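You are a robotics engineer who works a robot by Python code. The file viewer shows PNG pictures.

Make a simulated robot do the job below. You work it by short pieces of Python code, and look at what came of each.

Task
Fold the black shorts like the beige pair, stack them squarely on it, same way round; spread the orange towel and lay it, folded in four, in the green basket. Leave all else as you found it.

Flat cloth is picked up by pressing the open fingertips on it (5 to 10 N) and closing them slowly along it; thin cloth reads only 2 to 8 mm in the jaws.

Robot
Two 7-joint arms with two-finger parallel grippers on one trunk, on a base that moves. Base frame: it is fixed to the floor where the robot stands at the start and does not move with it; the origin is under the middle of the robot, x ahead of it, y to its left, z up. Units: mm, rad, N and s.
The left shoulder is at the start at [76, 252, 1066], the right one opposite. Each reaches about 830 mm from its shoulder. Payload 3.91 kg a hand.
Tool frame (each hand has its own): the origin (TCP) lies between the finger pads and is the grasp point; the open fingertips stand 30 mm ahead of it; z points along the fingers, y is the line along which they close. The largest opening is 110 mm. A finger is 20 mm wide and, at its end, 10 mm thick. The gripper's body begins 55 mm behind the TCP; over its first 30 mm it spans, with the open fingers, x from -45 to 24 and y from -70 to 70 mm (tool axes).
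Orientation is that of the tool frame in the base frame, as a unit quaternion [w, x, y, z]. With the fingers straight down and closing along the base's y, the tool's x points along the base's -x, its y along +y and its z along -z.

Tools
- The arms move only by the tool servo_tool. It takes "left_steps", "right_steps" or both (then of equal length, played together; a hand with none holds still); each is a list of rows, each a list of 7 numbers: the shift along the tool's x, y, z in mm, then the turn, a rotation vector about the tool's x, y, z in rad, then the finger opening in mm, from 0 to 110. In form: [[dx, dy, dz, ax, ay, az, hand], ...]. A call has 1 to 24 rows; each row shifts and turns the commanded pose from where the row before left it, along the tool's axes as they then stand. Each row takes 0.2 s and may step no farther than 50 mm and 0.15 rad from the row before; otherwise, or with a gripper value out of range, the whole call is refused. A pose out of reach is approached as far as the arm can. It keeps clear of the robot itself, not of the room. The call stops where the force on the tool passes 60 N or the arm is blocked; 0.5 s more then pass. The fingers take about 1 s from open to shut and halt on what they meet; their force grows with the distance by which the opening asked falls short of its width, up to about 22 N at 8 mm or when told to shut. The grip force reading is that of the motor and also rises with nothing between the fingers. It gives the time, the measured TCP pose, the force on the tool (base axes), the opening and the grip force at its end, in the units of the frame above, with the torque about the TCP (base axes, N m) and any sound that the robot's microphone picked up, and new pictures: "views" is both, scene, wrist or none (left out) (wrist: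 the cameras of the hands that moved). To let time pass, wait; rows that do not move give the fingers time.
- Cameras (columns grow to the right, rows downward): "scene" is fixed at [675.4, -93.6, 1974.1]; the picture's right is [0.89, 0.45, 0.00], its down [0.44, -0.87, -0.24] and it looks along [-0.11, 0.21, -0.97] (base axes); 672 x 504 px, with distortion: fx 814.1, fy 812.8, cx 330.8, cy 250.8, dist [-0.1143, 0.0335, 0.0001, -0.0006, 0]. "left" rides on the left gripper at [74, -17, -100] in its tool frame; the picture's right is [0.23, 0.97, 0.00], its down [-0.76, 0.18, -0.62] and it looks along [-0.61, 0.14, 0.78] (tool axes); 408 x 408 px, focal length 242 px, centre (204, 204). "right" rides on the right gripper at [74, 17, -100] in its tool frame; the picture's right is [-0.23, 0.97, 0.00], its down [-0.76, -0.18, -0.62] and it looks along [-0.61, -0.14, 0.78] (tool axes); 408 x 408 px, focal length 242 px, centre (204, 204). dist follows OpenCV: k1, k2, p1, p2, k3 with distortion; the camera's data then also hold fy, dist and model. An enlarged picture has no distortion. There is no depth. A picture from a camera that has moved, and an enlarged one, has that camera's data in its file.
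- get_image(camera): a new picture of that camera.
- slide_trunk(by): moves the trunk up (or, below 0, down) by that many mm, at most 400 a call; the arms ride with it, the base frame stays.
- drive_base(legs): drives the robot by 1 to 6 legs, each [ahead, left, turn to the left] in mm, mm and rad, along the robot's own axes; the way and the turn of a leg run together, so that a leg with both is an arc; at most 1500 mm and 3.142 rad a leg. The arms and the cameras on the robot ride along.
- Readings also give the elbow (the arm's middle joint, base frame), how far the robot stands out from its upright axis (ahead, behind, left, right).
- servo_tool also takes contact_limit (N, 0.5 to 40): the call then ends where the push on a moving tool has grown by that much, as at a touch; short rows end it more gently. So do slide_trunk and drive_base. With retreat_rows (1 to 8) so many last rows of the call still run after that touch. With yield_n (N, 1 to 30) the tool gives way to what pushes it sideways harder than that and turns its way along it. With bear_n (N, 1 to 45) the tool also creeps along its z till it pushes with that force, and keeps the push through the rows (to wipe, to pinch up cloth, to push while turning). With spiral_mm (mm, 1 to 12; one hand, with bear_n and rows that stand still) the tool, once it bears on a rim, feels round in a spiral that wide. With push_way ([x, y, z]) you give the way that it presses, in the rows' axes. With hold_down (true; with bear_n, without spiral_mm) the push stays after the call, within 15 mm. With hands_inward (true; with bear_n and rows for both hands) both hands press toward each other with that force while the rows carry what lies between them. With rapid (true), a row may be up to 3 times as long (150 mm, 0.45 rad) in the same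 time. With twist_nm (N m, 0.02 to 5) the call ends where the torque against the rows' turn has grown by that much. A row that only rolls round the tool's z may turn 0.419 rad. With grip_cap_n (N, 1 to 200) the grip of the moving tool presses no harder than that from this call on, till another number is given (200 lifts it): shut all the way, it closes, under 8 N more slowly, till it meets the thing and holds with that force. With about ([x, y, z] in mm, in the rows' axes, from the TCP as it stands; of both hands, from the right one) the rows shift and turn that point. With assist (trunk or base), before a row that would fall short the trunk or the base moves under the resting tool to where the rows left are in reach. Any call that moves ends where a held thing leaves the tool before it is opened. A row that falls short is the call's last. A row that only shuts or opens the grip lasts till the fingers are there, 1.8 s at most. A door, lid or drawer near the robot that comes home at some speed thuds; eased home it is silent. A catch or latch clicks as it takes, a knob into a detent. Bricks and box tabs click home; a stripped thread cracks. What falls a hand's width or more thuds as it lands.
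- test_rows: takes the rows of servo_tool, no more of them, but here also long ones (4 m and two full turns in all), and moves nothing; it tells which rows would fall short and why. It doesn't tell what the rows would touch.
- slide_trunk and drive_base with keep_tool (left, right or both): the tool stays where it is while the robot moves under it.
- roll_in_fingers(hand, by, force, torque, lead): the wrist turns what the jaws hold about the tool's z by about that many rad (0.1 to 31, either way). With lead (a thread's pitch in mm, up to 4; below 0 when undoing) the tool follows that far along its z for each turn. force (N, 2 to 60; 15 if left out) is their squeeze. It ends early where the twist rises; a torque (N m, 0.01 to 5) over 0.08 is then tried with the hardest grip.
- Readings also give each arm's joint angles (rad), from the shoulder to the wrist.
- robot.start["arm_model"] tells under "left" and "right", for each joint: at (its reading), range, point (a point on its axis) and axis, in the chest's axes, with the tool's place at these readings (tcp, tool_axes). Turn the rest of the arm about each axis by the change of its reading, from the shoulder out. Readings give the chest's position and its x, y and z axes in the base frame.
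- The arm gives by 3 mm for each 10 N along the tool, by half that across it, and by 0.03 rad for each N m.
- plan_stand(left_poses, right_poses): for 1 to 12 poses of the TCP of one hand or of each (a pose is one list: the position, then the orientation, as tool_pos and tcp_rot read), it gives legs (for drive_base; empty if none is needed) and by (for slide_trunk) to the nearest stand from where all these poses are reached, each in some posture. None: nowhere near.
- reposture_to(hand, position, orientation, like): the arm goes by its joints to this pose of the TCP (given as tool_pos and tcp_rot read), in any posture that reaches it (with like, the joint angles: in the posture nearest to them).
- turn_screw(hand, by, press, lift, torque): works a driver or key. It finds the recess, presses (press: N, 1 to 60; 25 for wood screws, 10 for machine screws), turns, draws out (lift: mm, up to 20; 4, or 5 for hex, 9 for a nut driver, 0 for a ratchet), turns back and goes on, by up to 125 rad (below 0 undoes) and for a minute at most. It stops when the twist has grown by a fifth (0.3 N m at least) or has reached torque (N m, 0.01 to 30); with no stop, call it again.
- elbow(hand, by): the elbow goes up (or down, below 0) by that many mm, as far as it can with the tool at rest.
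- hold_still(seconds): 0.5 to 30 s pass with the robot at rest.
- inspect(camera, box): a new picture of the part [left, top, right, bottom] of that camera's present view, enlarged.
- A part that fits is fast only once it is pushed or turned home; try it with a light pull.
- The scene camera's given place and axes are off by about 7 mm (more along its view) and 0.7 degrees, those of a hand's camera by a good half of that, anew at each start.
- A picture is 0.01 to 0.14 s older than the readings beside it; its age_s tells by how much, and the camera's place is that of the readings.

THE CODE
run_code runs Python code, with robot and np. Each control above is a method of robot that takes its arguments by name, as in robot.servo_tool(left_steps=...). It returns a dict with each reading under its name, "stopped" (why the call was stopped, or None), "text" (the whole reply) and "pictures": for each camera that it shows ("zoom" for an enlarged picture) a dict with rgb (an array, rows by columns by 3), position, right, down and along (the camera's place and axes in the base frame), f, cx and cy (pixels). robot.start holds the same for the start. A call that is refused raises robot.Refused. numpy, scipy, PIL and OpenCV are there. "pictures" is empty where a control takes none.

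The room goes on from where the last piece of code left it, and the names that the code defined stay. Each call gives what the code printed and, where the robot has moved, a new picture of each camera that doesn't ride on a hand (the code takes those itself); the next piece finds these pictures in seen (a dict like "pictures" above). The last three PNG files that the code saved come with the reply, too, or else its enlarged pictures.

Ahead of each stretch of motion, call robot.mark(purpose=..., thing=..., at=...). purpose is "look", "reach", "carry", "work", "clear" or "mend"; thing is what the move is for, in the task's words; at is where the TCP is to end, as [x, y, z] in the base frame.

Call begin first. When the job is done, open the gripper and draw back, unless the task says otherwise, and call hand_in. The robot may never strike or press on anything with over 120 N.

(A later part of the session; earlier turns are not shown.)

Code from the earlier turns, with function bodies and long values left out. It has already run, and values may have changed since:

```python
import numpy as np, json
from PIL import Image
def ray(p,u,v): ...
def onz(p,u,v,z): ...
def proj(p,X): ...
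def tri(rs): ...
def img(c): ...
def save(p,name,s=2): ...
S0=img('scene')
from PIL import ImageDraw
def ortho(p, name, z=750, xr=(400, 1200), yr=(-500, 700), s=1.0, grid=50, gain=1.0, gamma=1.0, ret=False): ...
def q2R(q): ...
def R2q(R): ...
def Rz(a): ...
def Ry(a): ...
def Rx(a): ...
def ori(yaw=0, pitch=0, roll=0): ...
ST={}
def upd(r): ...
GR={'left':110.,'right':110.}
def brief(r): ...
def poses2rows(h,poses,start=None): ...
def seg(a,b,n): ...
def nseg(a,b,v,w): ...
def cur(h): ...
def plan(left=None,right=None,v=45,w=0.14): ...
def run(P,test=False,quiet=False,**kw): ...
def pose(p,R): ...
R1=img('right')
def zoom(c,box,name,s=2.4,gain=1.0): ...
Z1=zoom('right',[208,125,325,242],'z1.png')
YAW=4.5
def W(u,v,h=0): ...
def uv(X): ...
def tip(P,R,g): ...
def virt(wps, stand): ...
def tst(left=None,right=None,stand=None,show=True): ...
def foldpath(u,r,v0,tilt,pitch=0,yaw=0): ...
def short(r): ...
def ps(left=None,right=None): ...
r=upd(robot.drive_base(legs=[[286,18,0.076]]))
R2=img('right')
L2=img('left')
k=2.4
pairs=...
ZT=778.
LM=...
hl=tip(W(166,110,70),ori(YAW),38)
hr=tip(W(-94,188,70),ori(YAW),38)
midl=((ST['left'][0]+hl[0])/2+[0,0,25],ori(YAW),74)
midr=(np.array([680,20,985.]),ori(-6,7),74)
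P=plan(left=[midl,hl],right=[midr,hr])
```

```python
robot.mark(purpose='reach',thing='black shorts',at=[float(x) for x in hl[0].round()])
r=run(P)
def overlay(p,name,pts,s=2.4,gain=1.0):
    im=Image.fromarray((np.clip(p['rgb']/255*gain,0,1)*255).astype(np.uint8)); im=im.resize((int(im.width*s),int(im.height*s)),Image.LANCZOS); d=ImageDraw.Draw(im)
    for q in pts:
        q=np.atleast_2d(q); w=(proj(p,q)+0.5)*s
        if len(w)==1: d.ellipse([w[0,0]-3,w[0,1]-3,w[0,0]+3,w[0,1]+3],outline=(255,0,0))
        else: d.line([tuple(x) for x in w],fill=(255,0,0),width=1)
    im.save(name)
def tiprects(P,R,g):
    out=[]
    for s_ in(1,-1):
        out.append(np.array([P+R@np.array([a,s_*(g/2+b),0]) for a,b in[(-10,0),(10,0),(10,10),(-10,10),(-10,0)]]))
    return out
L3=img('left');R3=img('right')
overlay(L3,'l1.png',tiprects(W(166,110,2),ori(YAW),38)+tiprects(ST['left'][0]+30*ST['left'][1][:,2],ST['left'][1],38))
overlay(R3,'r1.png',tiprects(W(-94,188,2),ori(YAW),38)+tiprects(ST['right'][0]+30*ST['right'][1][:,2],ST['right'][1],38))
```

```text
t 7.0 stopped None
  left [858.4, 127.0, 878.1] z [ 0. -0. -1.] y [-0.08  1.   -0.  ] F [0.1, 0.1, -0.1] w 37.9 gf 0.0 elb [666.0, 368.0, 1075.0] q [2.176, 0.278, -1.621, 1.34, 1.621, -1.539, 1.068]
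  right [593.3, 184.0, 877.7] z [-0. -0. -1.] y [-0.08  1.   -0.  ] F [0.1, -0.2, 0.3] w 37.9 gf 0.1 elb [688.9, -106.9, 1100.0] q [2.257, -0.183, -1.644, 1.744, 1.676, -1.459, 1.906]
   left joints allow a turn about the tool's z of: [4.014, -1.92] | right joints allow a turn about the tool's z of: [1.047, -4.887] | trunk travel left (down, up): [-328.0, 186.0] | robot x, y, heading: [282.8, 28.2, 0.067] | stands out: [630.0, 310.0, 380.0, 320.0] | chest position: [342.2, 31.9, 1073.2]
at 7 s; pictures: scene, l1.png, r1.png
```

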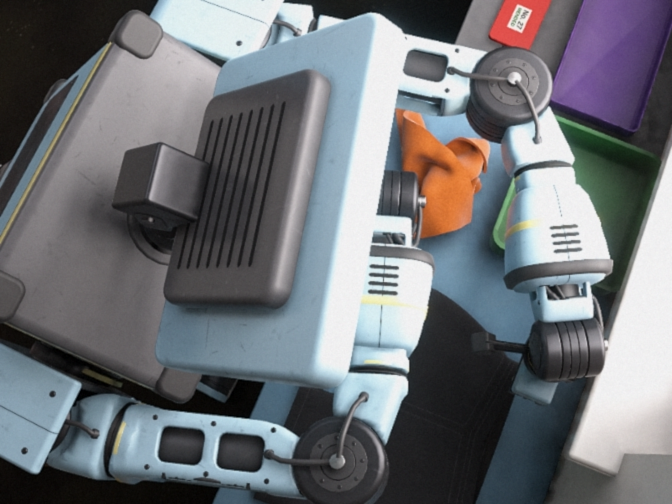

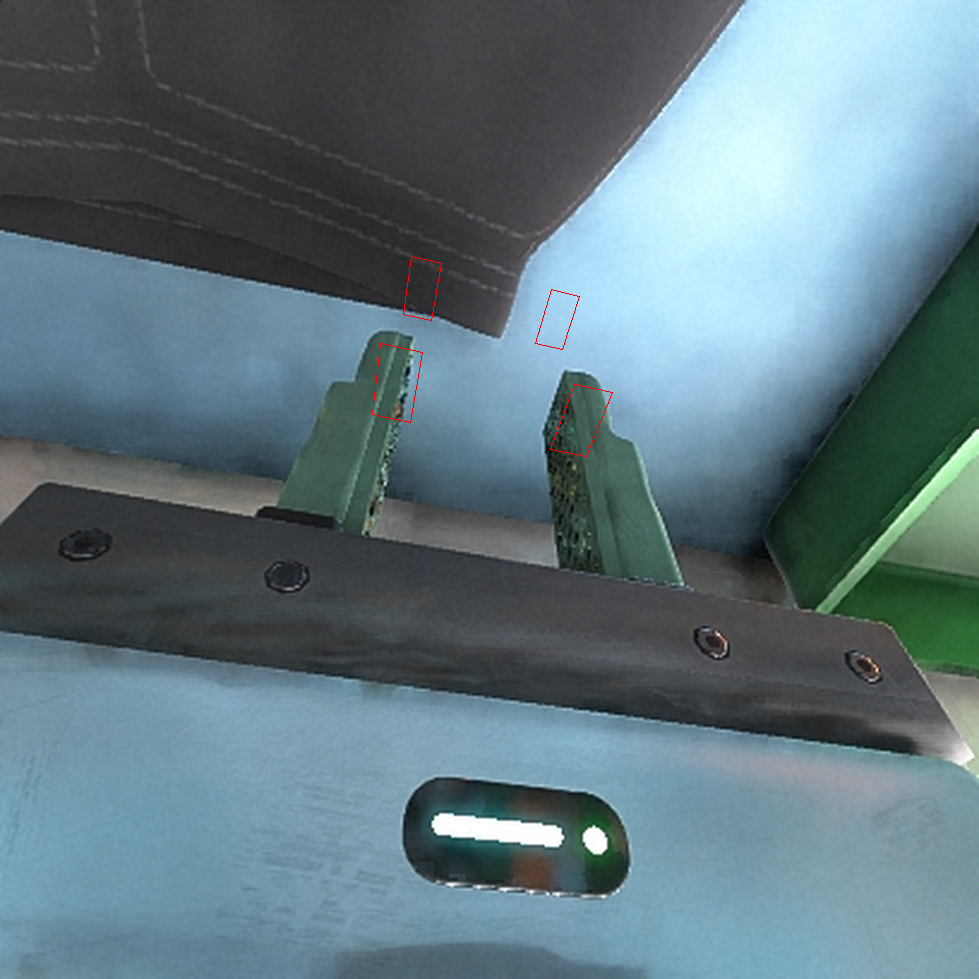

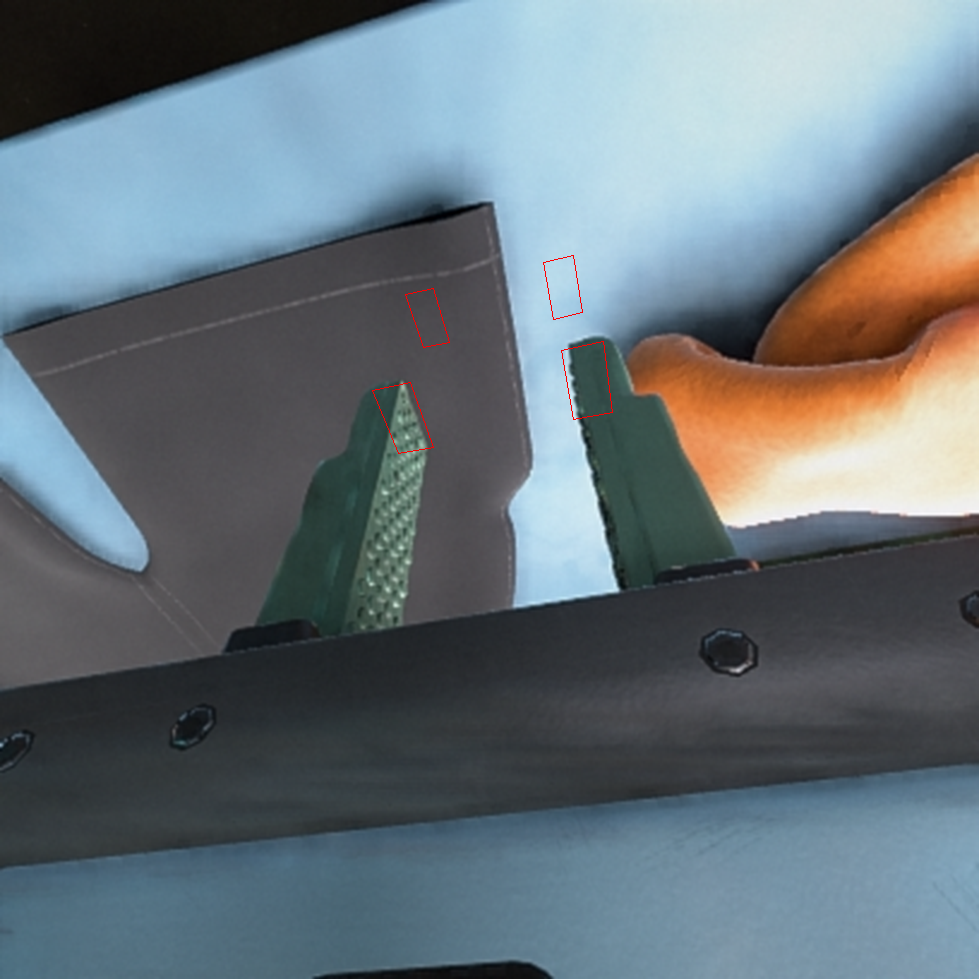

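```python
k=2.4
def px(a): return ((a[0]+0.5)/k-0.5+0.0,(a[1]+0.5)/k-0.5)
print('crotch',tri([ray(R3,*px((148,571))),ray(R1,*px((950,132)))]),tri([ray(R3,*px((148,571))),ray(S0,381.5,398)]))
print('hemL',tri([ray(R3,*px((492,203))),ray(S0,360.5,243.5)]))
print('waistL',tri([ray(L3,*px((500,337))),ray(S0,524.5,366.5)]))
for z in(770,780,790):
    print(z,'R3 hemL',uv(onz(R3,*px((492,203)),z)).round(1),'hemLi',uv(onz(R3,*px((4,335)),z)).round(1),'crotch',uv(onz(R3,*px((148,571)),z)).round(1),'seam',uv(onz(R3,*px((510,320)),z)).round(1))
    print(z,'L3 waistL',uv(onz(L3,*px((500+8,337+14)),z)).round(1),'base',uv(onz(L3,*px((532+8,252+14)),z)).round(1),'centre',uv(onz(L3,*px((123+8,120+14)),z)).round(1))
```

```text
crotch (array([698.68607457,  -4.56673178, 777.67856137]), [np.float64(2.969052824700959), np.float64(2.96905282470095)]) (array([703.31530719,   1.40311352, 782.1822053 ]), [np.float64(5.644940305091888), np.float64(5.644940305091915)])
hemL (array([570.18398582, 194.1866364 , 771.02782417]), [np.float64(9.041292101352377), np.float64(9.0412921013526)])
waistL (array([878.16012355, 140.55529628, 761.06138946]), [np.float64(4.242394873103435), np.float64(4.242394873103412)])
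770 R3 hemL [-123.2  193.9   -8. ] hemLi [-120.5    3.6   -8. ] crotch [  6.3 -18.5  -8. ] seam [-82.9 191.4  -8. ]
770 L3 waistL [185.8 121.6  -8. ] base [152.3 124.7  -8. ] centre [142.4  -8.7  -8. ]
780 R3 hemL [-125.3  194.4    2. ] hemLi [-122.7   13.2    2. ] crotch [-2.  -7.8  2. ] seam [-86.9 192.1   2. ]
780 L3 waistL [181.3 120.2   2. ] base [149.5 123.2   2. ] centre [140.   -3.8   2. ]
790 R3 hemL [-127.4  195.    12. ] hemLi [-124.9   22.9   12. ] crotch [-10.4   2.9  12. ] seam [-91.  192.7  12. ]
790 L3 waistL [176.8 118.9  12. ] base [146.6 121.8  12. ] centre [137.6   1.2  12. ]
at 7 s; pictures: none, as the robot has not moved
```

```python
R0_=ori(YAW)
gl=(165,107); gr=(-108,178)
robot.mark(purpose='reach',thing='black shorts',at=[float(x) for x in W(*gl,30).round()])
r=run(plan(left=[tip(W(*gl,18),R0_,38)],right=[tip(W(*gr,18),R0_,38)],v=30),quiet=True)
r=run(plan(left=[tip(W(*gl,-18),R0_,38)],right=[tip(W(*gr,-18),R0_,38)],v=4),contact_limit=3)
L4=img('left');R4=img('right'); save(L4,'l1.png',2.4); save(R4,'r1.png',2.4)
```

```text
t 9.4 stopped stopped in row 5 (left hand): the force on the tool changed by as much as was asked; the commanded pose now lies on the row's line, as far along as the tool got
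  left [858.7, 123.6, 813.7] z [ 0.  0. -1.] y [-0.08  1.    0.  ] F [0.4, 0.2, 2.2] w 37.9 gf 0.2 elb [665.9, 361.0, 1043.2] q [2.068, 0.255, -1.669, 1.307, 1.539, -1.449, 1.068]
  right [579.8, 173.4, 812.6] z [ 0.01  0.   -1.  ] y [-0.08  1.    0.  ] F [0.0, 0.1, -0.2] w 37.9 gf 0.1 elb [690.9, -107.9, 1065.0] q [2.147, -0.183, -1.772, 1.799, 1.534, -1.368, 1.972]
   left joints allow a turn about the tool's z of: [4.014, -1.92] | right joints allow a turn about the tool's z of: [1.047, -4.887] | trunk travel left (down, up): [-329.0, 185.0] | robot x, y, heading: [282.8, 28.2, 0.067] | stands out: [630.0, 310.0, 380.0, 320.0] | chest position: [341.9, 31.4, 1076.2] | stopped in row 5 (left hand): the force on the tool changed by as much as was asked; the commanded pose now lies on the row's line, as far along as the tool got
at 9 s; pictures: scene, l1.png, r1.png
```

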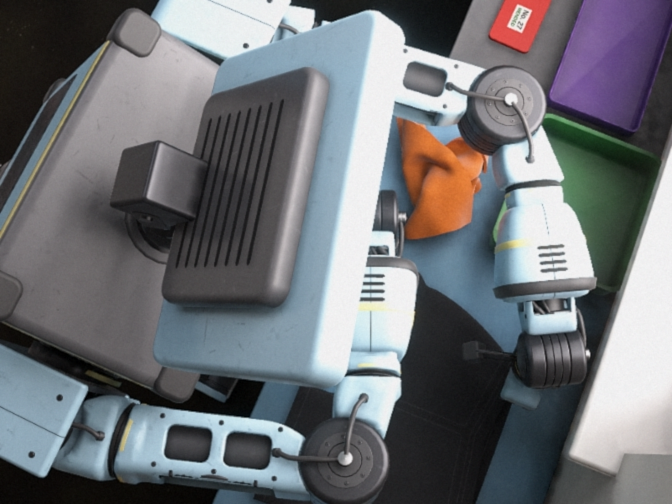

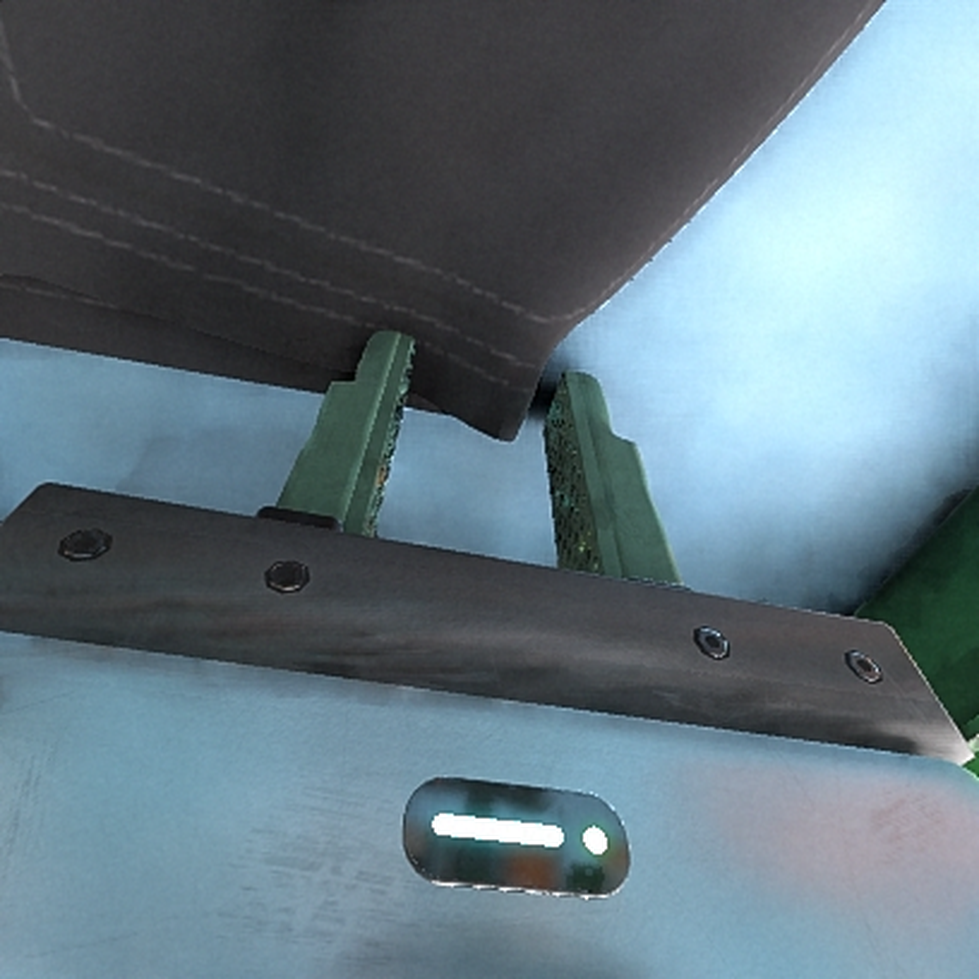

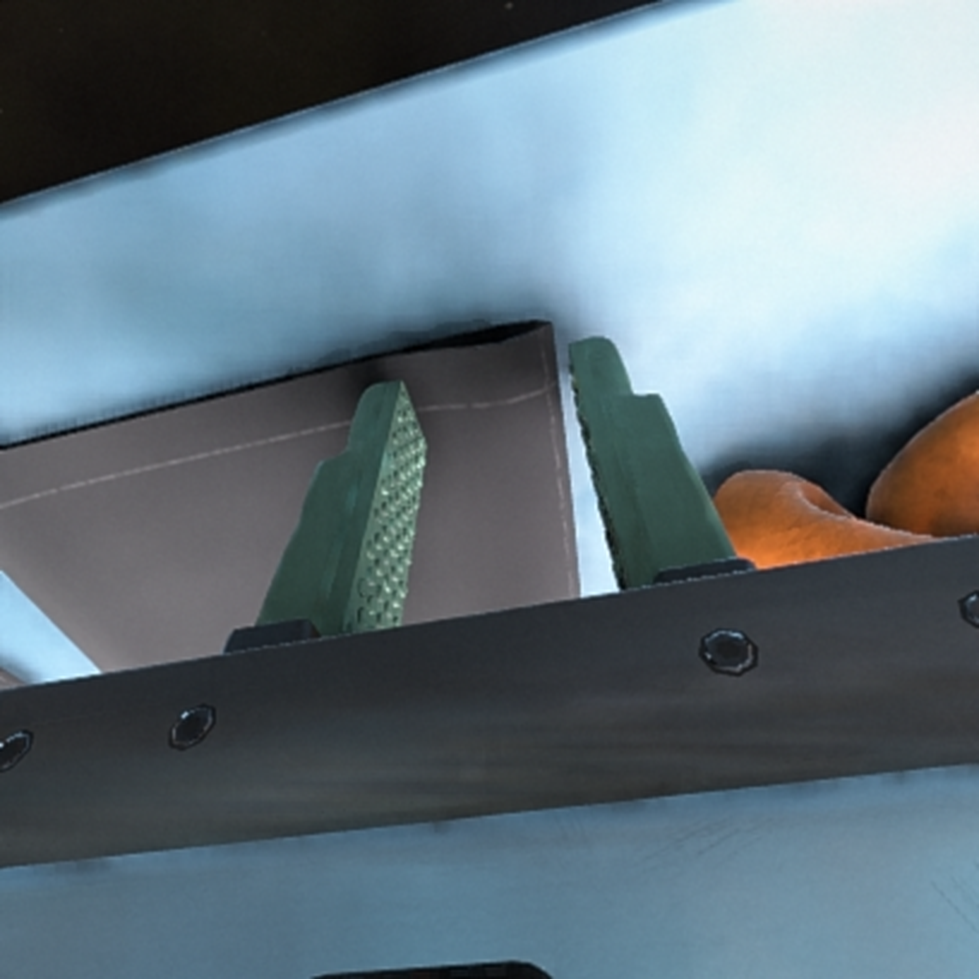

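```python
def pinch(hands,bear=7,n0=3,step=5,**kw):
    g0=max(GR[h] for h in hands); n=int(np.ceil(g0/step))
    rows={h+'_steps':[[0,0,0,0,0,0,GR[h]]]*n0+[[0,0,0,0,0,0,float(GR[h]*(1-(i+1)/n))] for i in range(n)]+[[0,0,0,0,0,0,0]] for h in hands}
    r=upd(robot.servo_tool(**rows,bear_n=bear,**kw))
    for h in hands: GR[h]=0.
    brief(r); return r
robot.mark(purpose='work',thing='black shorts',at=[float(x) for x in W(*gl,33).round()])
r=pinch(['left','right'])
Za=zoom('left',[150,110,270,230],'l1.png',gain=1.5); Zb=zoom('right',[150,110,270,230],'r1.png',gain=1.5)
```

```text
t 17.8 stopped None
  left [857.1, 121.9, 813.3] z [ 0. -0. -1.] y [-0.08  1.   -0.  ] F [-0.5, -0.9, 6.3] w 8.2 gf 9.6 elb [665.9, 362.0, 1040.2] q [2.061, 0.257, -1.658, 1.312, 1.534, -1.449, 1.072]
  right [580.8, 172.6, 808.1] z [ 0.  0. -1.] y [-0.08  1.    0.  ] F [1.2, -0.6, 7.1] w 3.7 gf 21.7 elb [691.1, -109.0, 1061.1] q [2.135, -0.182, -1.778, 1.794, 1.525, -1.367, 1.967]
   left joints allow a turn about the tool's z of: [4.014, -1.92] | right joints allow a turn about the tool's z of: [1.047, -4.887] | trunk travel left (down, up): [-329.0, 185.0] | robot x, y, heading: [282.8, 28.2, 0.067] | stands out: [630.0, 310.0, 380.0, 320.0] | chest position: [341.6, 31.1, 1076.2]
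at 18 s; pictures: scene, l1.png, r1.png
```

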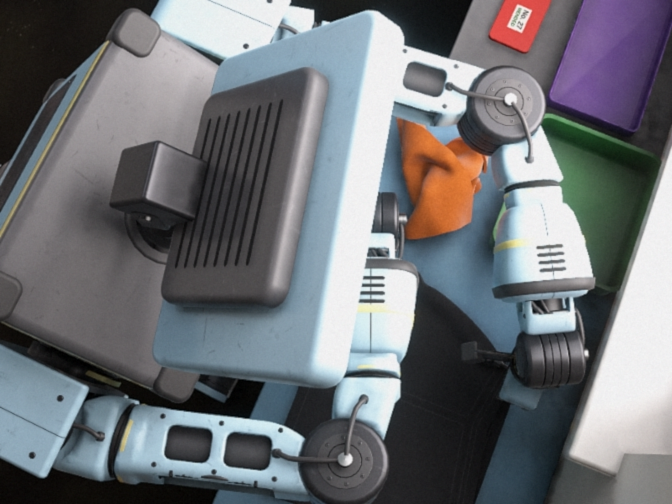

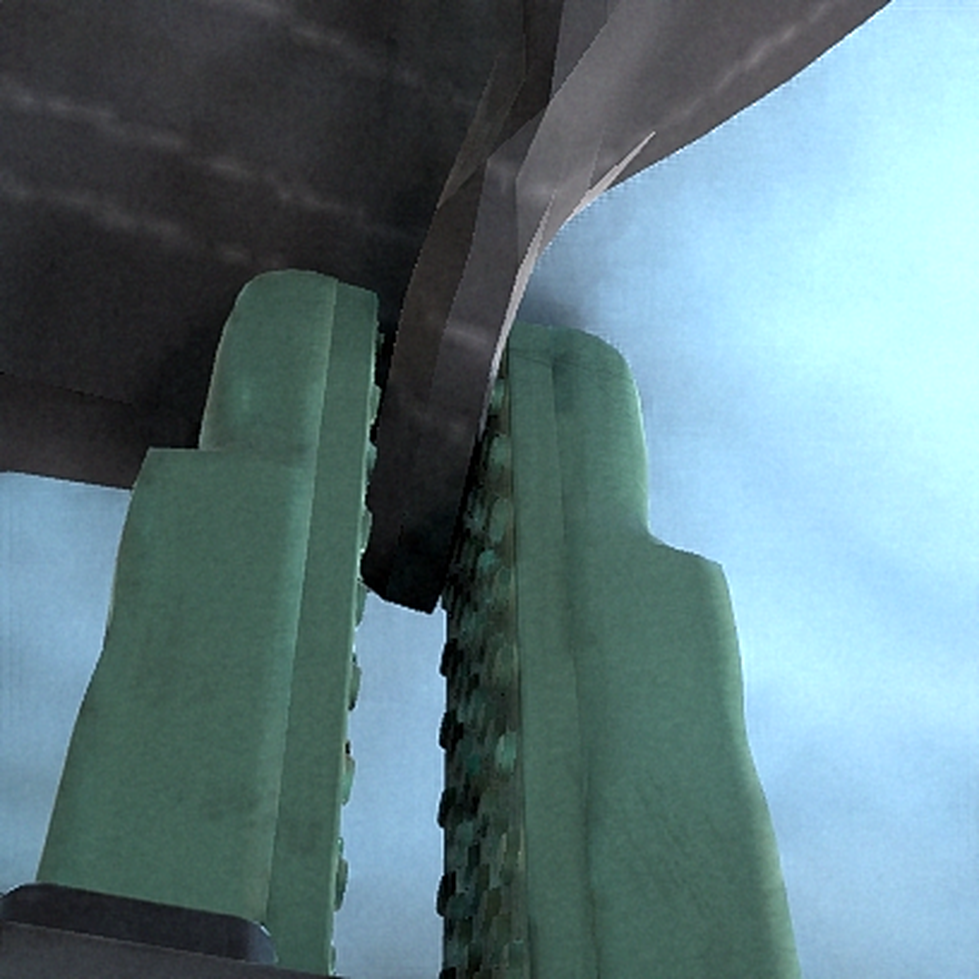

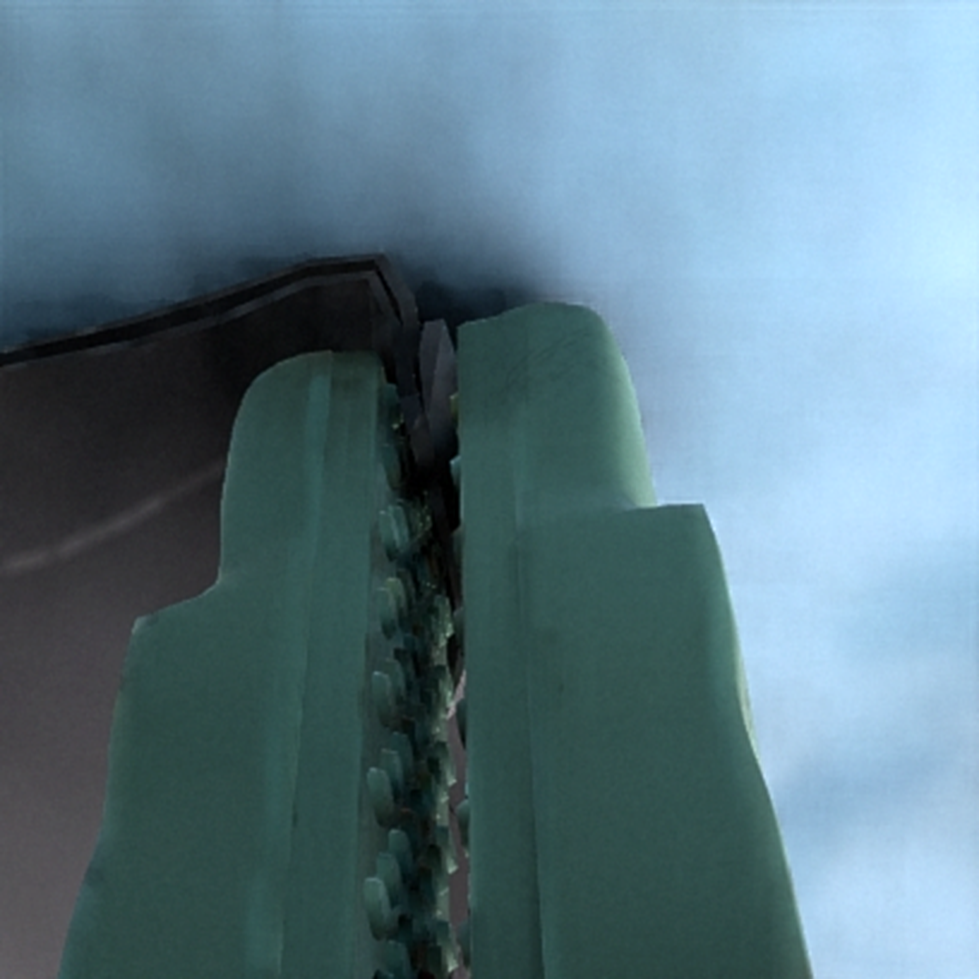

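```python
ZT=779.
def arc(u,vc,r,v0,angs,tilts,pitch=0,hs=0.95,h0=0):
    w=[]
    for a,t in zip(angs,tilts):
        ca,sa=np.cos(np.radians(a)),np.sin(np.radians(a))
        rr=r*(1-0.10*abs(np.sin(np.radians(2*a))))
        v=vc+rr*ca+(v0-vc-r)*max(0,1-a/45)
        w.append(tip(W(u,v,h0+hs*rr*sa),ori(YAW,pitch*t/35,t),0))
    return w
an=[10,25,45,65,80,90]; tl=[0,0,0,3,7,10]
wl=arc(164,-3,92,106,an,tl,pitch=10,h0=4); wr=arc(-107,-6,170,177,an,tl)
P=plan(left=wl,right=wr,v=25)
t=run(P,test=True)
if 'every row' in t['text']:
    robot.mark(purpose='work',thing='black shorts',at=[float(x) for x in wr[-1][0].round()])
    r=run(P)
    L5=img('left');R5=img('right'); save(L5,'l1.png',2.4); save(R5,'r1.png',2.4)
```

```text
14 rows: every row is in reach
t 21.1 stopped None
  left [865.7, 10.3, 896.1] z [ 0.04  0.18 -0.98] y [-0.1   0.98  0.17] F [-0.7, 0.1, -0.6] w 7.8 gf 8.7 elb [669.0, 219.1, 1091.2] q [2.211, -0.173, -1.67, 0.904, 1.578, -1.665, 1.093]
  right [596.1, -15.6, 967.2] z [-0.02  0.17 -0.98] y [-0.07  0.98  0.17] F [0.7, 0.3, -0.6] w 3.6 gf 21.9 elb [679.0, -344.9, 1126.2] q [2.307, 0.543, -1.403, 2.381, 1.822, -1.468, 1.854]
   left joints allow a turn about the tool's z of: [4.014, -1.92] | right joints allow a turn about the tool's z of: [1.222, -4.887] | trunk travel left (down, up): [-329.0, 185.0] | robot x, y, heading: [282.8, 28.2, 0.067] | stands out: [620.0, 310.0, 320.0, 460.0] | chest position: [342.1, 31.4, 1077.7]
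at 21 s; pictures: scene, l1.png, r1.png
```

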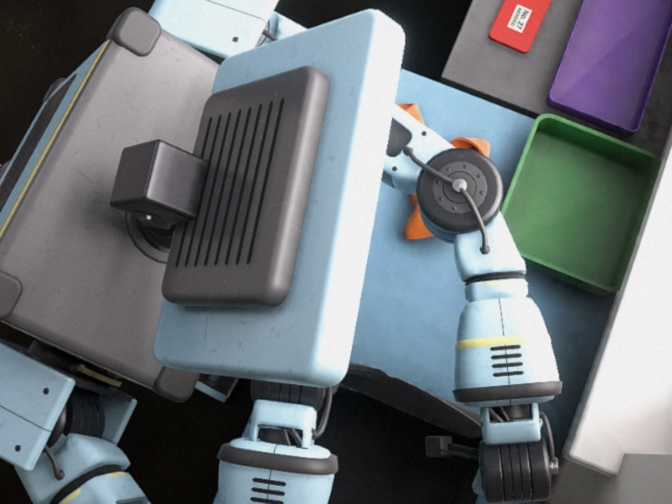

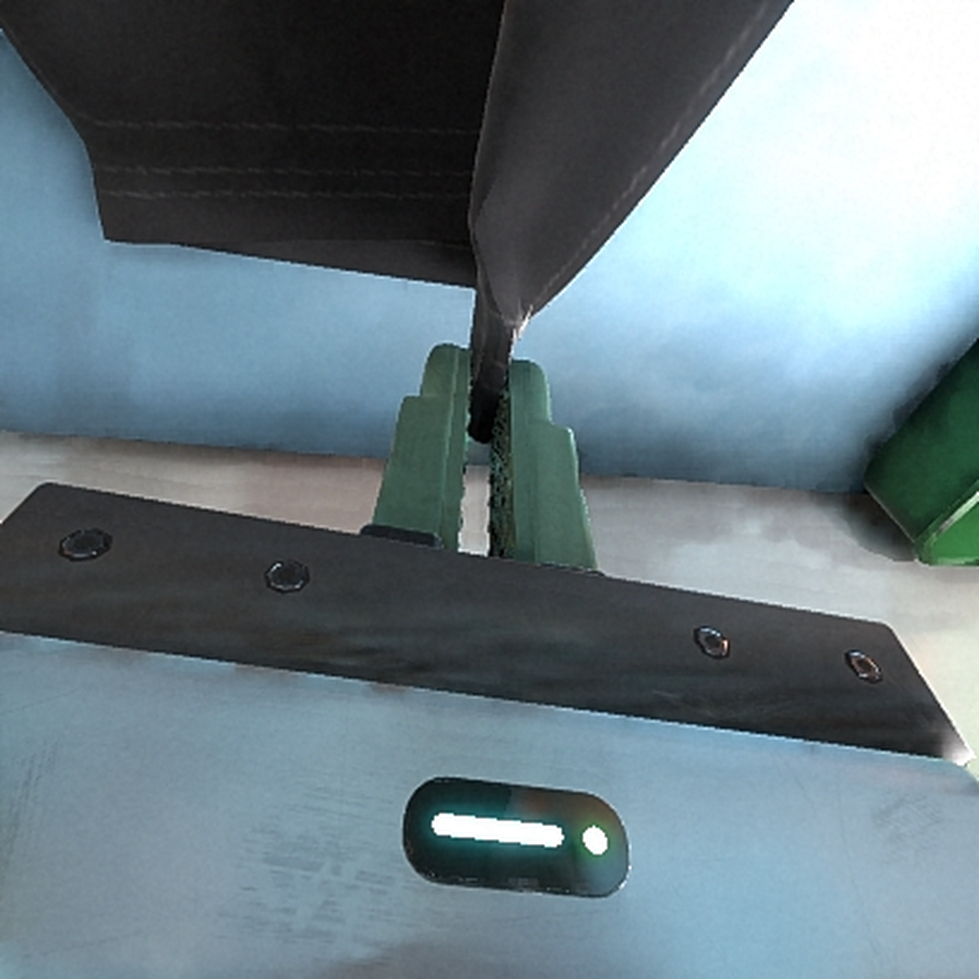

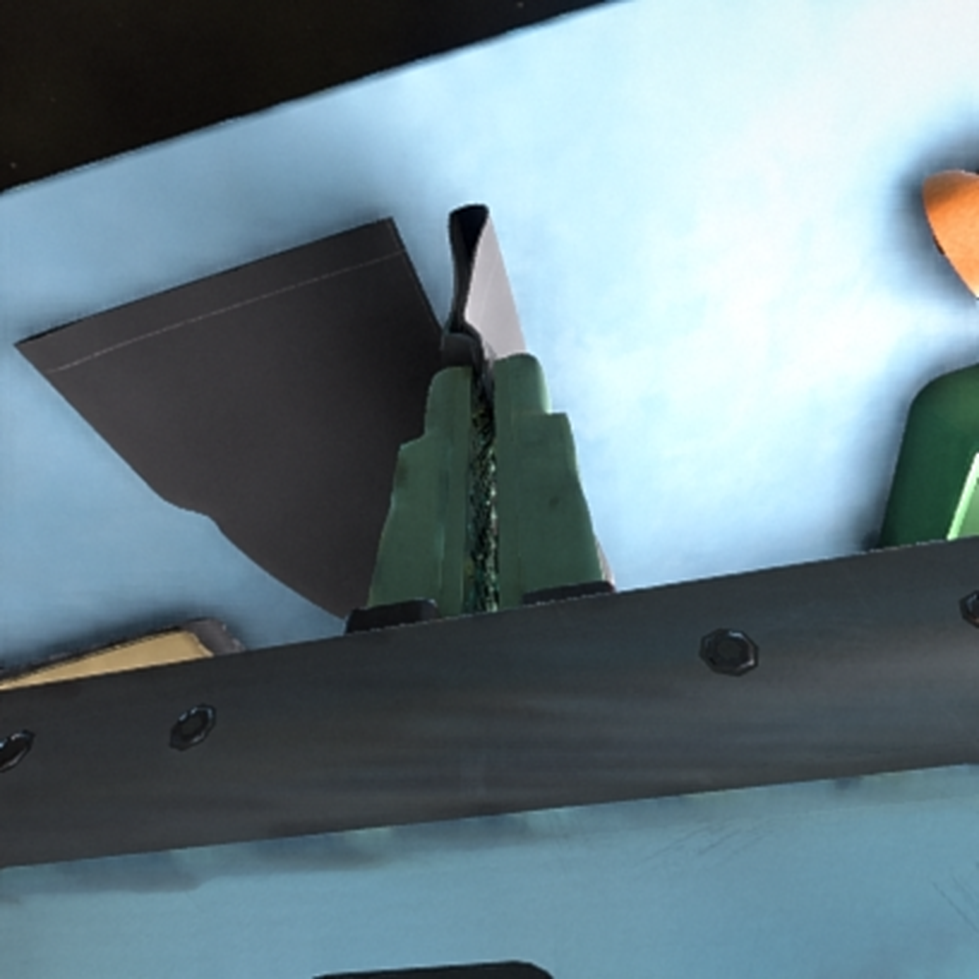

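```python
print('waistR',uv(onz(L5,*px((105+8,239+14)),784)).round(1),'base',uv(onz(L5,*px((88+8,148+14)),784)).round(1))
print('hemR',uv(onz(R5,*px((15,344+7)),782)).round(1),'hemRi',uv(onz(R5,*px((391,217+7)),782)).round(1))
print('hemR raw',uv(onz(R5,*px((15,344)),782)).round(1),'hemRi',uv(onz(R5,*px((391,217)),782)).round(1))
an2=[100,115,135,155,170]; tl2=[14,20,27,33,35]
wl2=arc(164,-3,92,89,an2,tl2,pitch=10,h0=4); wr2=arc(-107,-6,170,164,an2,tl2)
for st in[(300,-150,3.8),(300,-180,3.8),(320,-180,3.8),(300,-210,3.8)]:
    tst(left=[wl[-1]]+wl2,right=[wr[-1]]+wr2,stand=st)
for st in[(290,-40,3.8),(295,-100,3.8)]:
    tst(left=[wl[-1]],right=[wr[-1]],stand=st)
```

```text
waistR [ 180.  -109.7    5. ] base [ 153.4 -110.     5. ]
hemR [-117.2 -205.8    3. ] hemRi [-122.8  -22.7    3. ]
hemR raw [-120.1 -203.6    3. ] hemRi [-125.6  -21.8    3. ]
(300, -150, 3.8) every row is in reach
(300, -180, 3.8) every row is in reach
(320, -180, 3.8) right hand would fall short: row 1, 2 (row 1: the arm would meet the robot's body; short by 138.0 mm and 0.0 rad; another posture of the arm reaches the last pose; with assist the robot looks for a place from which the rows are in reach)
(300, -210, 3.8) every row is in reach
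(290, -40, 3.8) every row is in reach
(295, -100, 3.8) every row is in reach
at 22 s; pictures: scene
```

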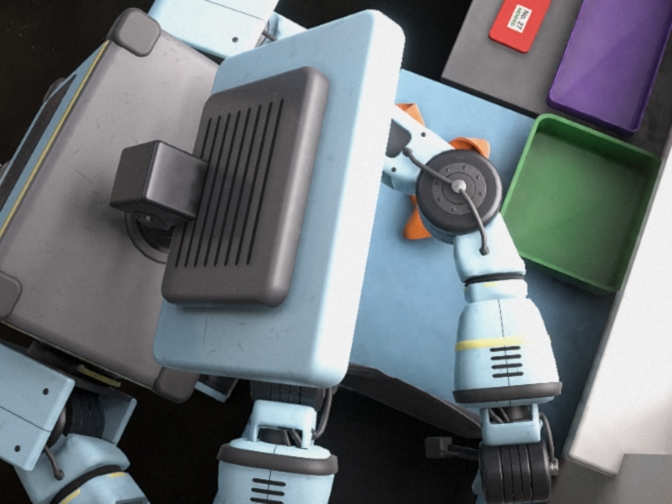

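```python
robot.mark(purpose='work',thing='black shorts',at=[float(x) for x in ST['right'][0].round()])
r=upd(robot.drive_base(legs=[[0,-205,0]],keep_tool='both')); brief(r)
L6=img('left');R6=img('right'); save(L6,'l1.png',2.4); save(R6,'r1.png',2.4)
```

```text
t 26.3 stopped None
  left [865.8, 16.1, 895.8] z [ 0.03  0.18 -0.98] y [-0.1   0.98  0.18] F [-0.7, -0.3, -0.4] w 7.8 gf 9.2 elb [660.1, 216.1, 1097.1] q [2.232, 0.424, -1.681, 1.464, 1.545, -1.649, 1.054]
  right [595.7, -10.4, 967.0] z [-0.01  0.18 -0.98] y [-0.08  0.98  0.18] F [0.4, 0.4, -0.5] w 3.6 gf 21.9 elb [705.1, -334.0, 1143.0] q [2.353, -0.099, -1.473, 1.834, 1.742, -1.417, 1.943]
   trunk travel left (down, up): [-330.0, 184.0] | robot x, y, heading: [296.8, -168.8, 0.072] | stands out: [620.0, 310.0, 430.0, 310.0] | chest position: [355.6, -168.9, 1078.0]
at 26 s; pictures: scene, l1.png, r1.png
```

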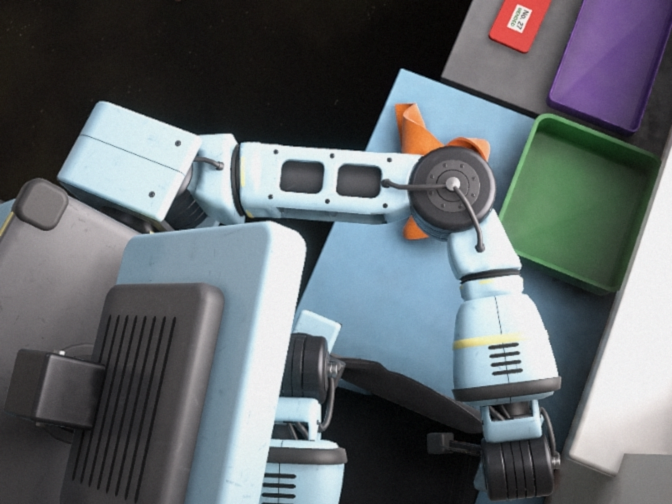

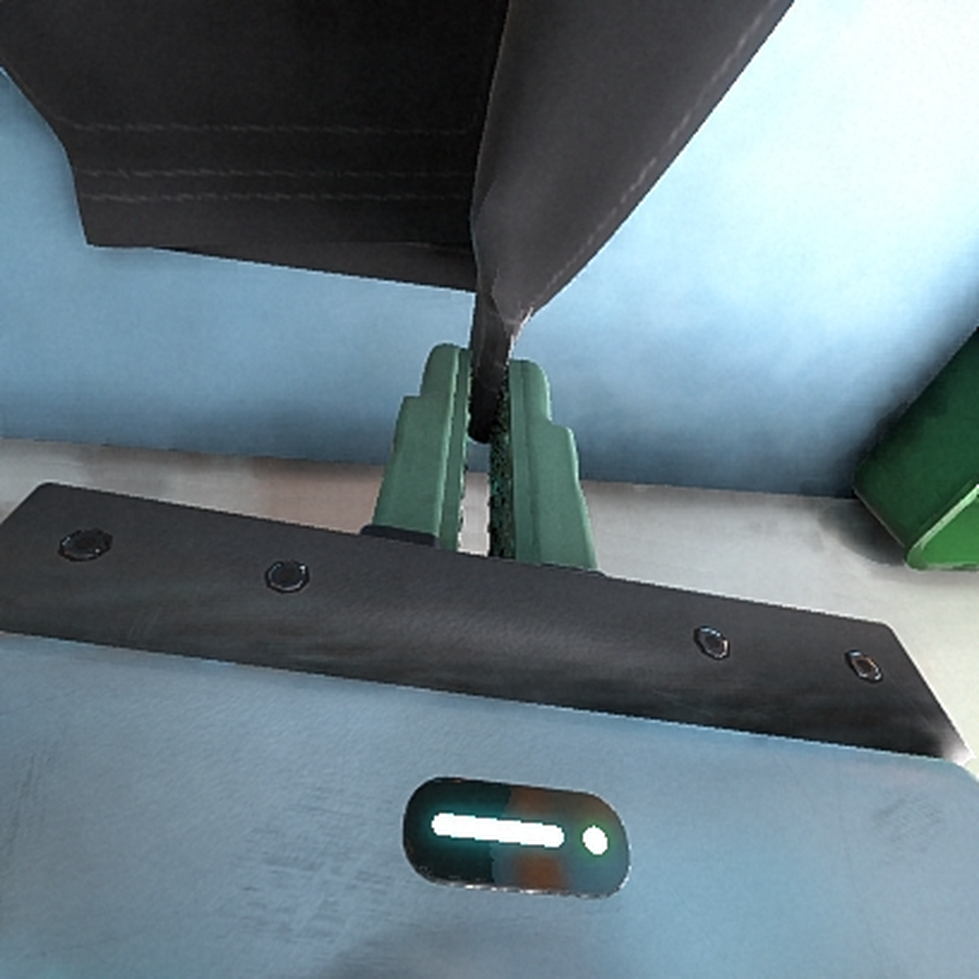

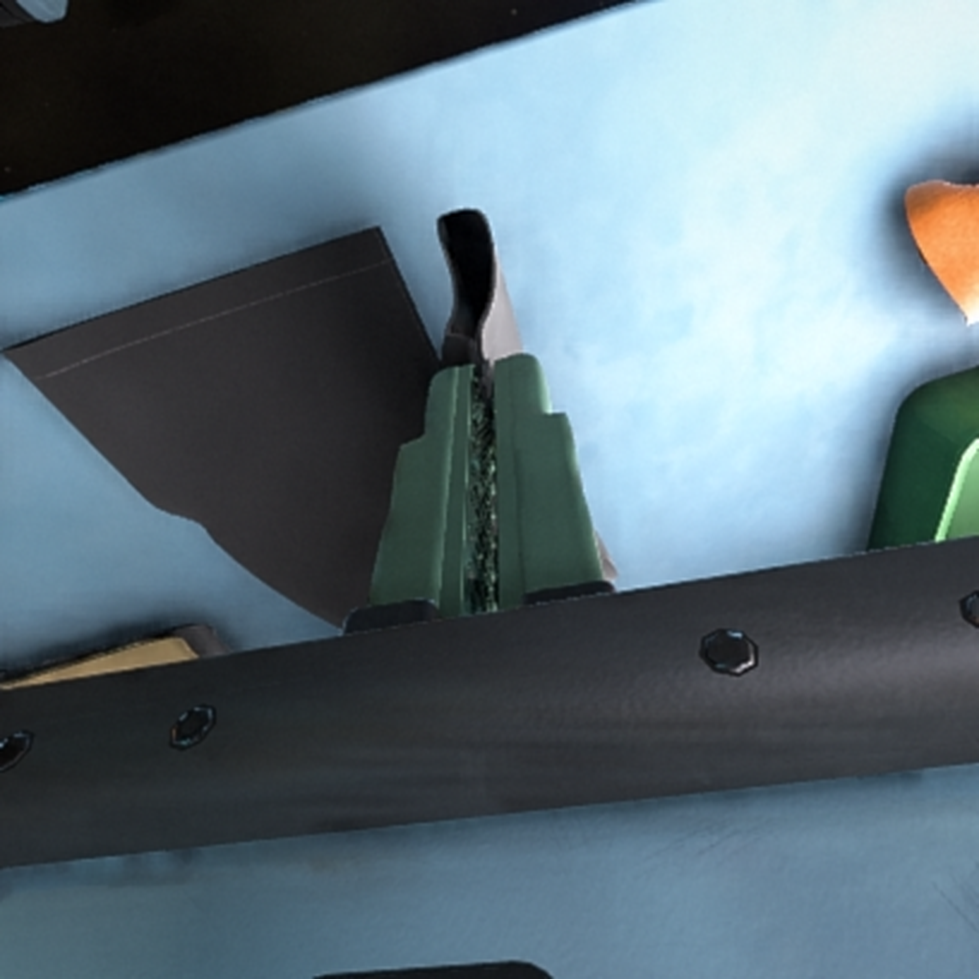

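```python
print('waistR',uv(onz(L6,*px((88+8,244+14)),784)).round(1))
print('hemR',uv(onz(R6,*px((4,350+7)),782)).round(1),'hemRi',uv(onz(R6,*px((380,227+7)),782)).round(1))
L_=[(164,-10,86,14),(164,-28,72,20),(164,-50,52,27),(164,-70,32,33),(164,-84,18,36)]
R_=[(-106,-30,146,14),(-105,-66,120,20),(-104,-108,86,27),(-103,-148,48,33),(-102,-175,17,36)]
wl2=[tip(W(u,v,h),ori(YAW,8*t/35,t),0) for u,v,h,t in L_]; wr2=[tip(W(u,v,h),ori(YAW,0,t),0) for u,v,h,t in R_]
P=plan(left=wl2,right=wr2,v=22)
t=run(P,test=True)
if 'every row' in t['text']:
    robot.mark(purpose='work',thing='black shorts',at=[float(x) for x in wr2[-1][0].round()])
    r=run(P)
    L7=img('left');R7=img('right'); overlay(L7,'l1.png',[],gain=1.4); overlay(R7,'r1.png',[],gain=1.4)
```

```text
waistR [ 182.1 -108.5    5. ]
hemR [-115.1 -205.6    3. ] hemRi [-119.6  -23.4    3. ]
13 rows: every row is in reach
t 29.4 stopped None
  left [869.7, -84.8, 821.2] z [ 0.07  0.59 -0.81] y [-0.15  0.8   0.58] F [-0.9, -1.1, -0.8] w 7.1 gf 7.7 elb [687.0, 46.0, 1057.9] q [2.129, -0.098, -1.908, 1.059, 1.375, -1.803, 1.197]
  right [614.9, -196.0, 820.0] z [-0.05  0.58 -0.81] y [-0.06  0.81  0.59] F [-0.2, 1.0, -0.1] w 3.6 gf 21.6 elb [656.2, -613.0, 1005.1] q [1.901, 0.777, -1.719, 2.447, 1.145, -0.881, 1.721]
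   left joints allow a turn about the tool's z of: [4.189, -1.745] | right joints allow a turn about the tool's z of: [1.396, -6.109] | trunk travel left (down, up): [-330.0, 184.0] | robot x, y, heading: [296.8, -168.9, 0.072] | stands out: [620.0, 310.0, 310.0, 530.0] | chest position: [355.7, -168.8, 1078.0]
at 29 s; pictures: scene, l1.png, r1.png
```

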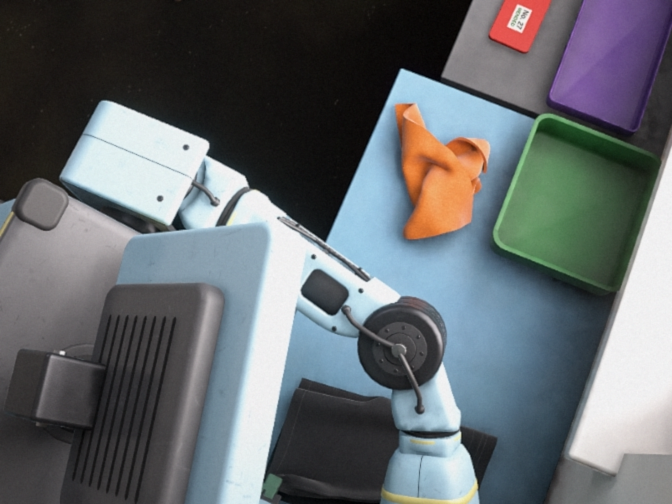

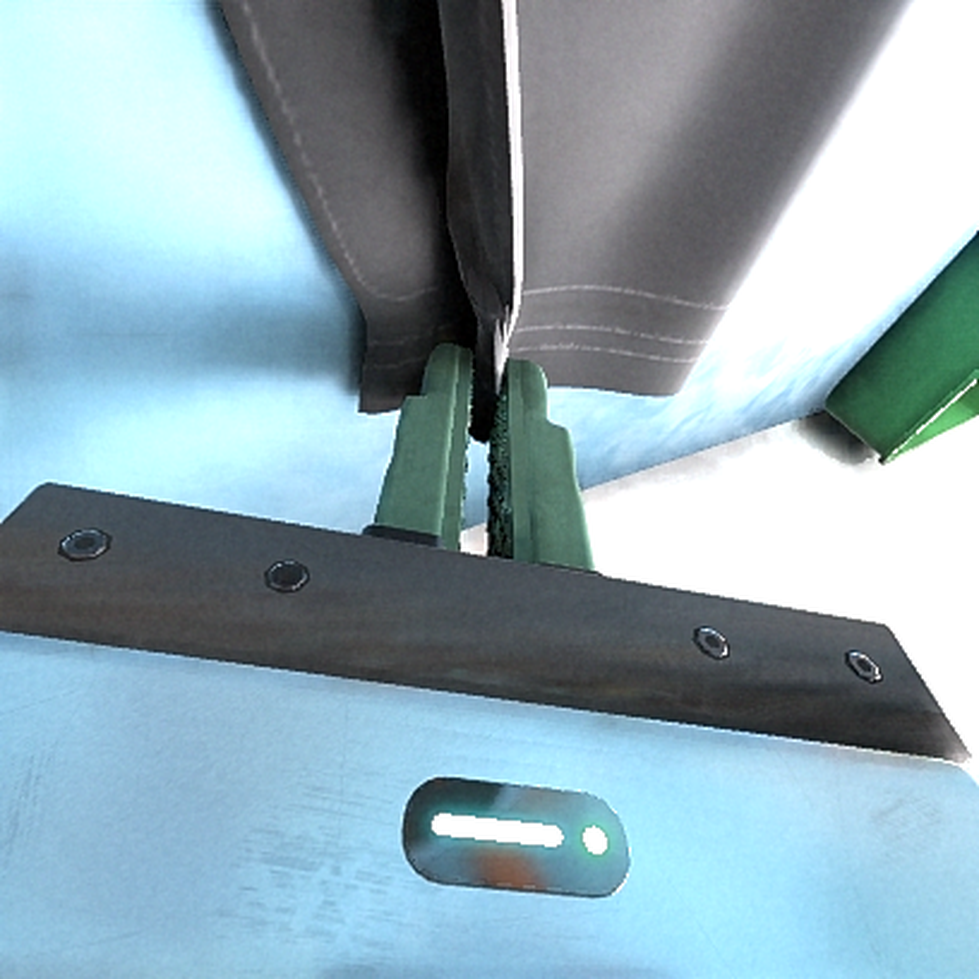

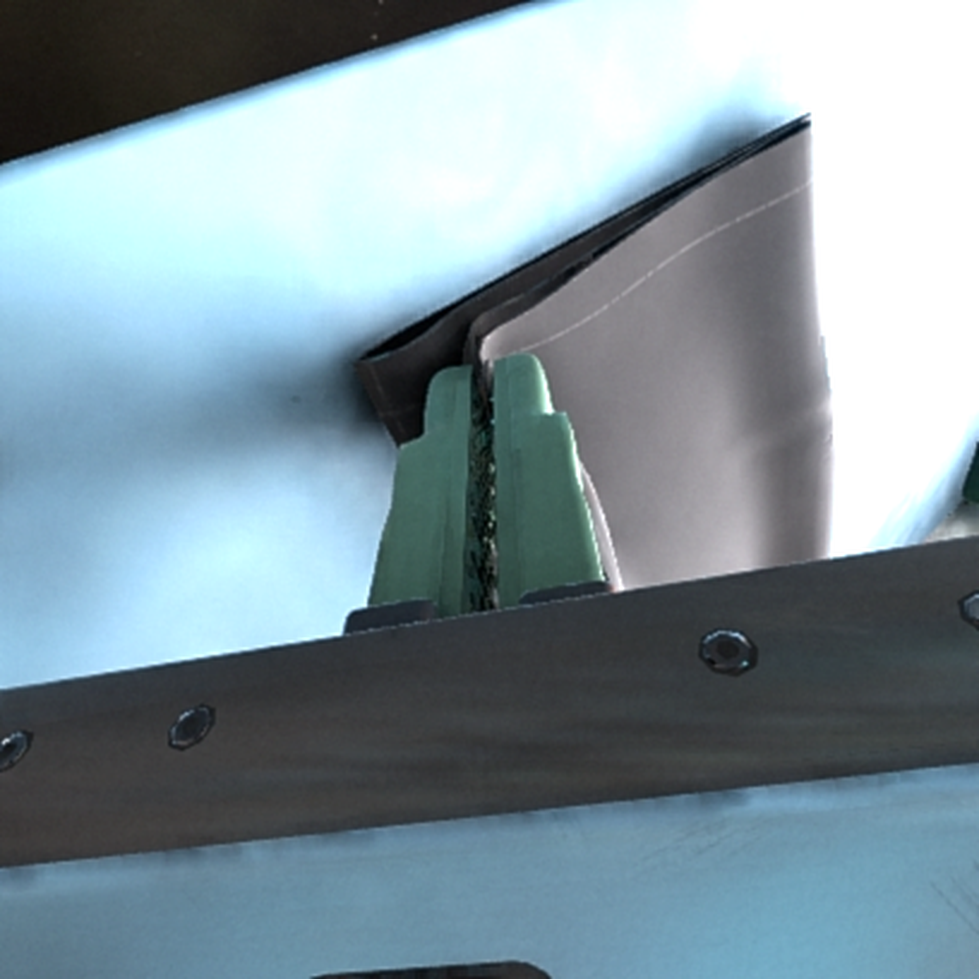

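```python
Rl=ori(YAW,8,36);Rr=ori(YAW,0,36)
wl3=[tip(W(164,-85,21),Rl,16),tip(W(164,-87,24),Rl,26),tip(W(164,-105,25),Rl,26),tip(W(164,-128,32),Rl,26),tip(W(160,-135,75),ori(YAW-5,6,28),36)]
wr3=[tip(W(-103,-176,20),Rr,14),tip(W(-104,-178,23),Rr,24),tip(W(-104,-197,24),Rr,24),tip(W(-104,-222,31),Rr,24),tip(W(-100,-232,75),ori(YAW+8,0,28),36)]
P=plan(left=wl3,right=wr3,v=[3,3,12,14,30])
t=run(P,test=True)
if 'every row' in t['text']:
    robot.mark(purpose='clear',thing='black shorts',at=[float(x) for x in wr3[-1][0].round()])
    r=run(P)
    L8=img('left');R8=img('right'); overlay(L8,'l1.png',[],gain=1.4); overlay(R8,'r1.png',[],gain=1.4)
```

```text
10 rows: every row is in reach
t 32.1 stopped None
  left [869.6, -133.2, 880.4] z [ 0.1   0.47 -0.88] y [-0.05  0.88  0.47] F [-0.6, -0.5, -0.7] w 36.4 gf 0.1 elb [684.1, 34.1, 1089.1] q [2.213, -0.133, -1.789, 1.054, 1.44, -1.805, 1.098]
  right [623.5, -249.4, 881.0] z [-0.1   0.46 -0.88] y [-0.19  0.86  0.47] F [-0.3, 0.8, -0.1] w 35.9 gf 0.1 elb [638.0, -645.0, 1067.2] q [2.136, 0.901, -1.66, 2.477, 1.59, -1.031, 1.405]
   left joints allow a turn about the tool's z of: [4.014, -1.92] | right joints allow a turn about the tool's z of: [1.571, -4.363] | trunk travel left (down, up): [-330.0, 184.0] | robot x, y, heading: [296.8, -169.0, 0.072] | stands out: [610.0, 310.0, 310.0, 560.0] | chest position: [355.6, -169.2, 1078.4]
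at 32 s; pictures: scene, l1.png, r1.png
```

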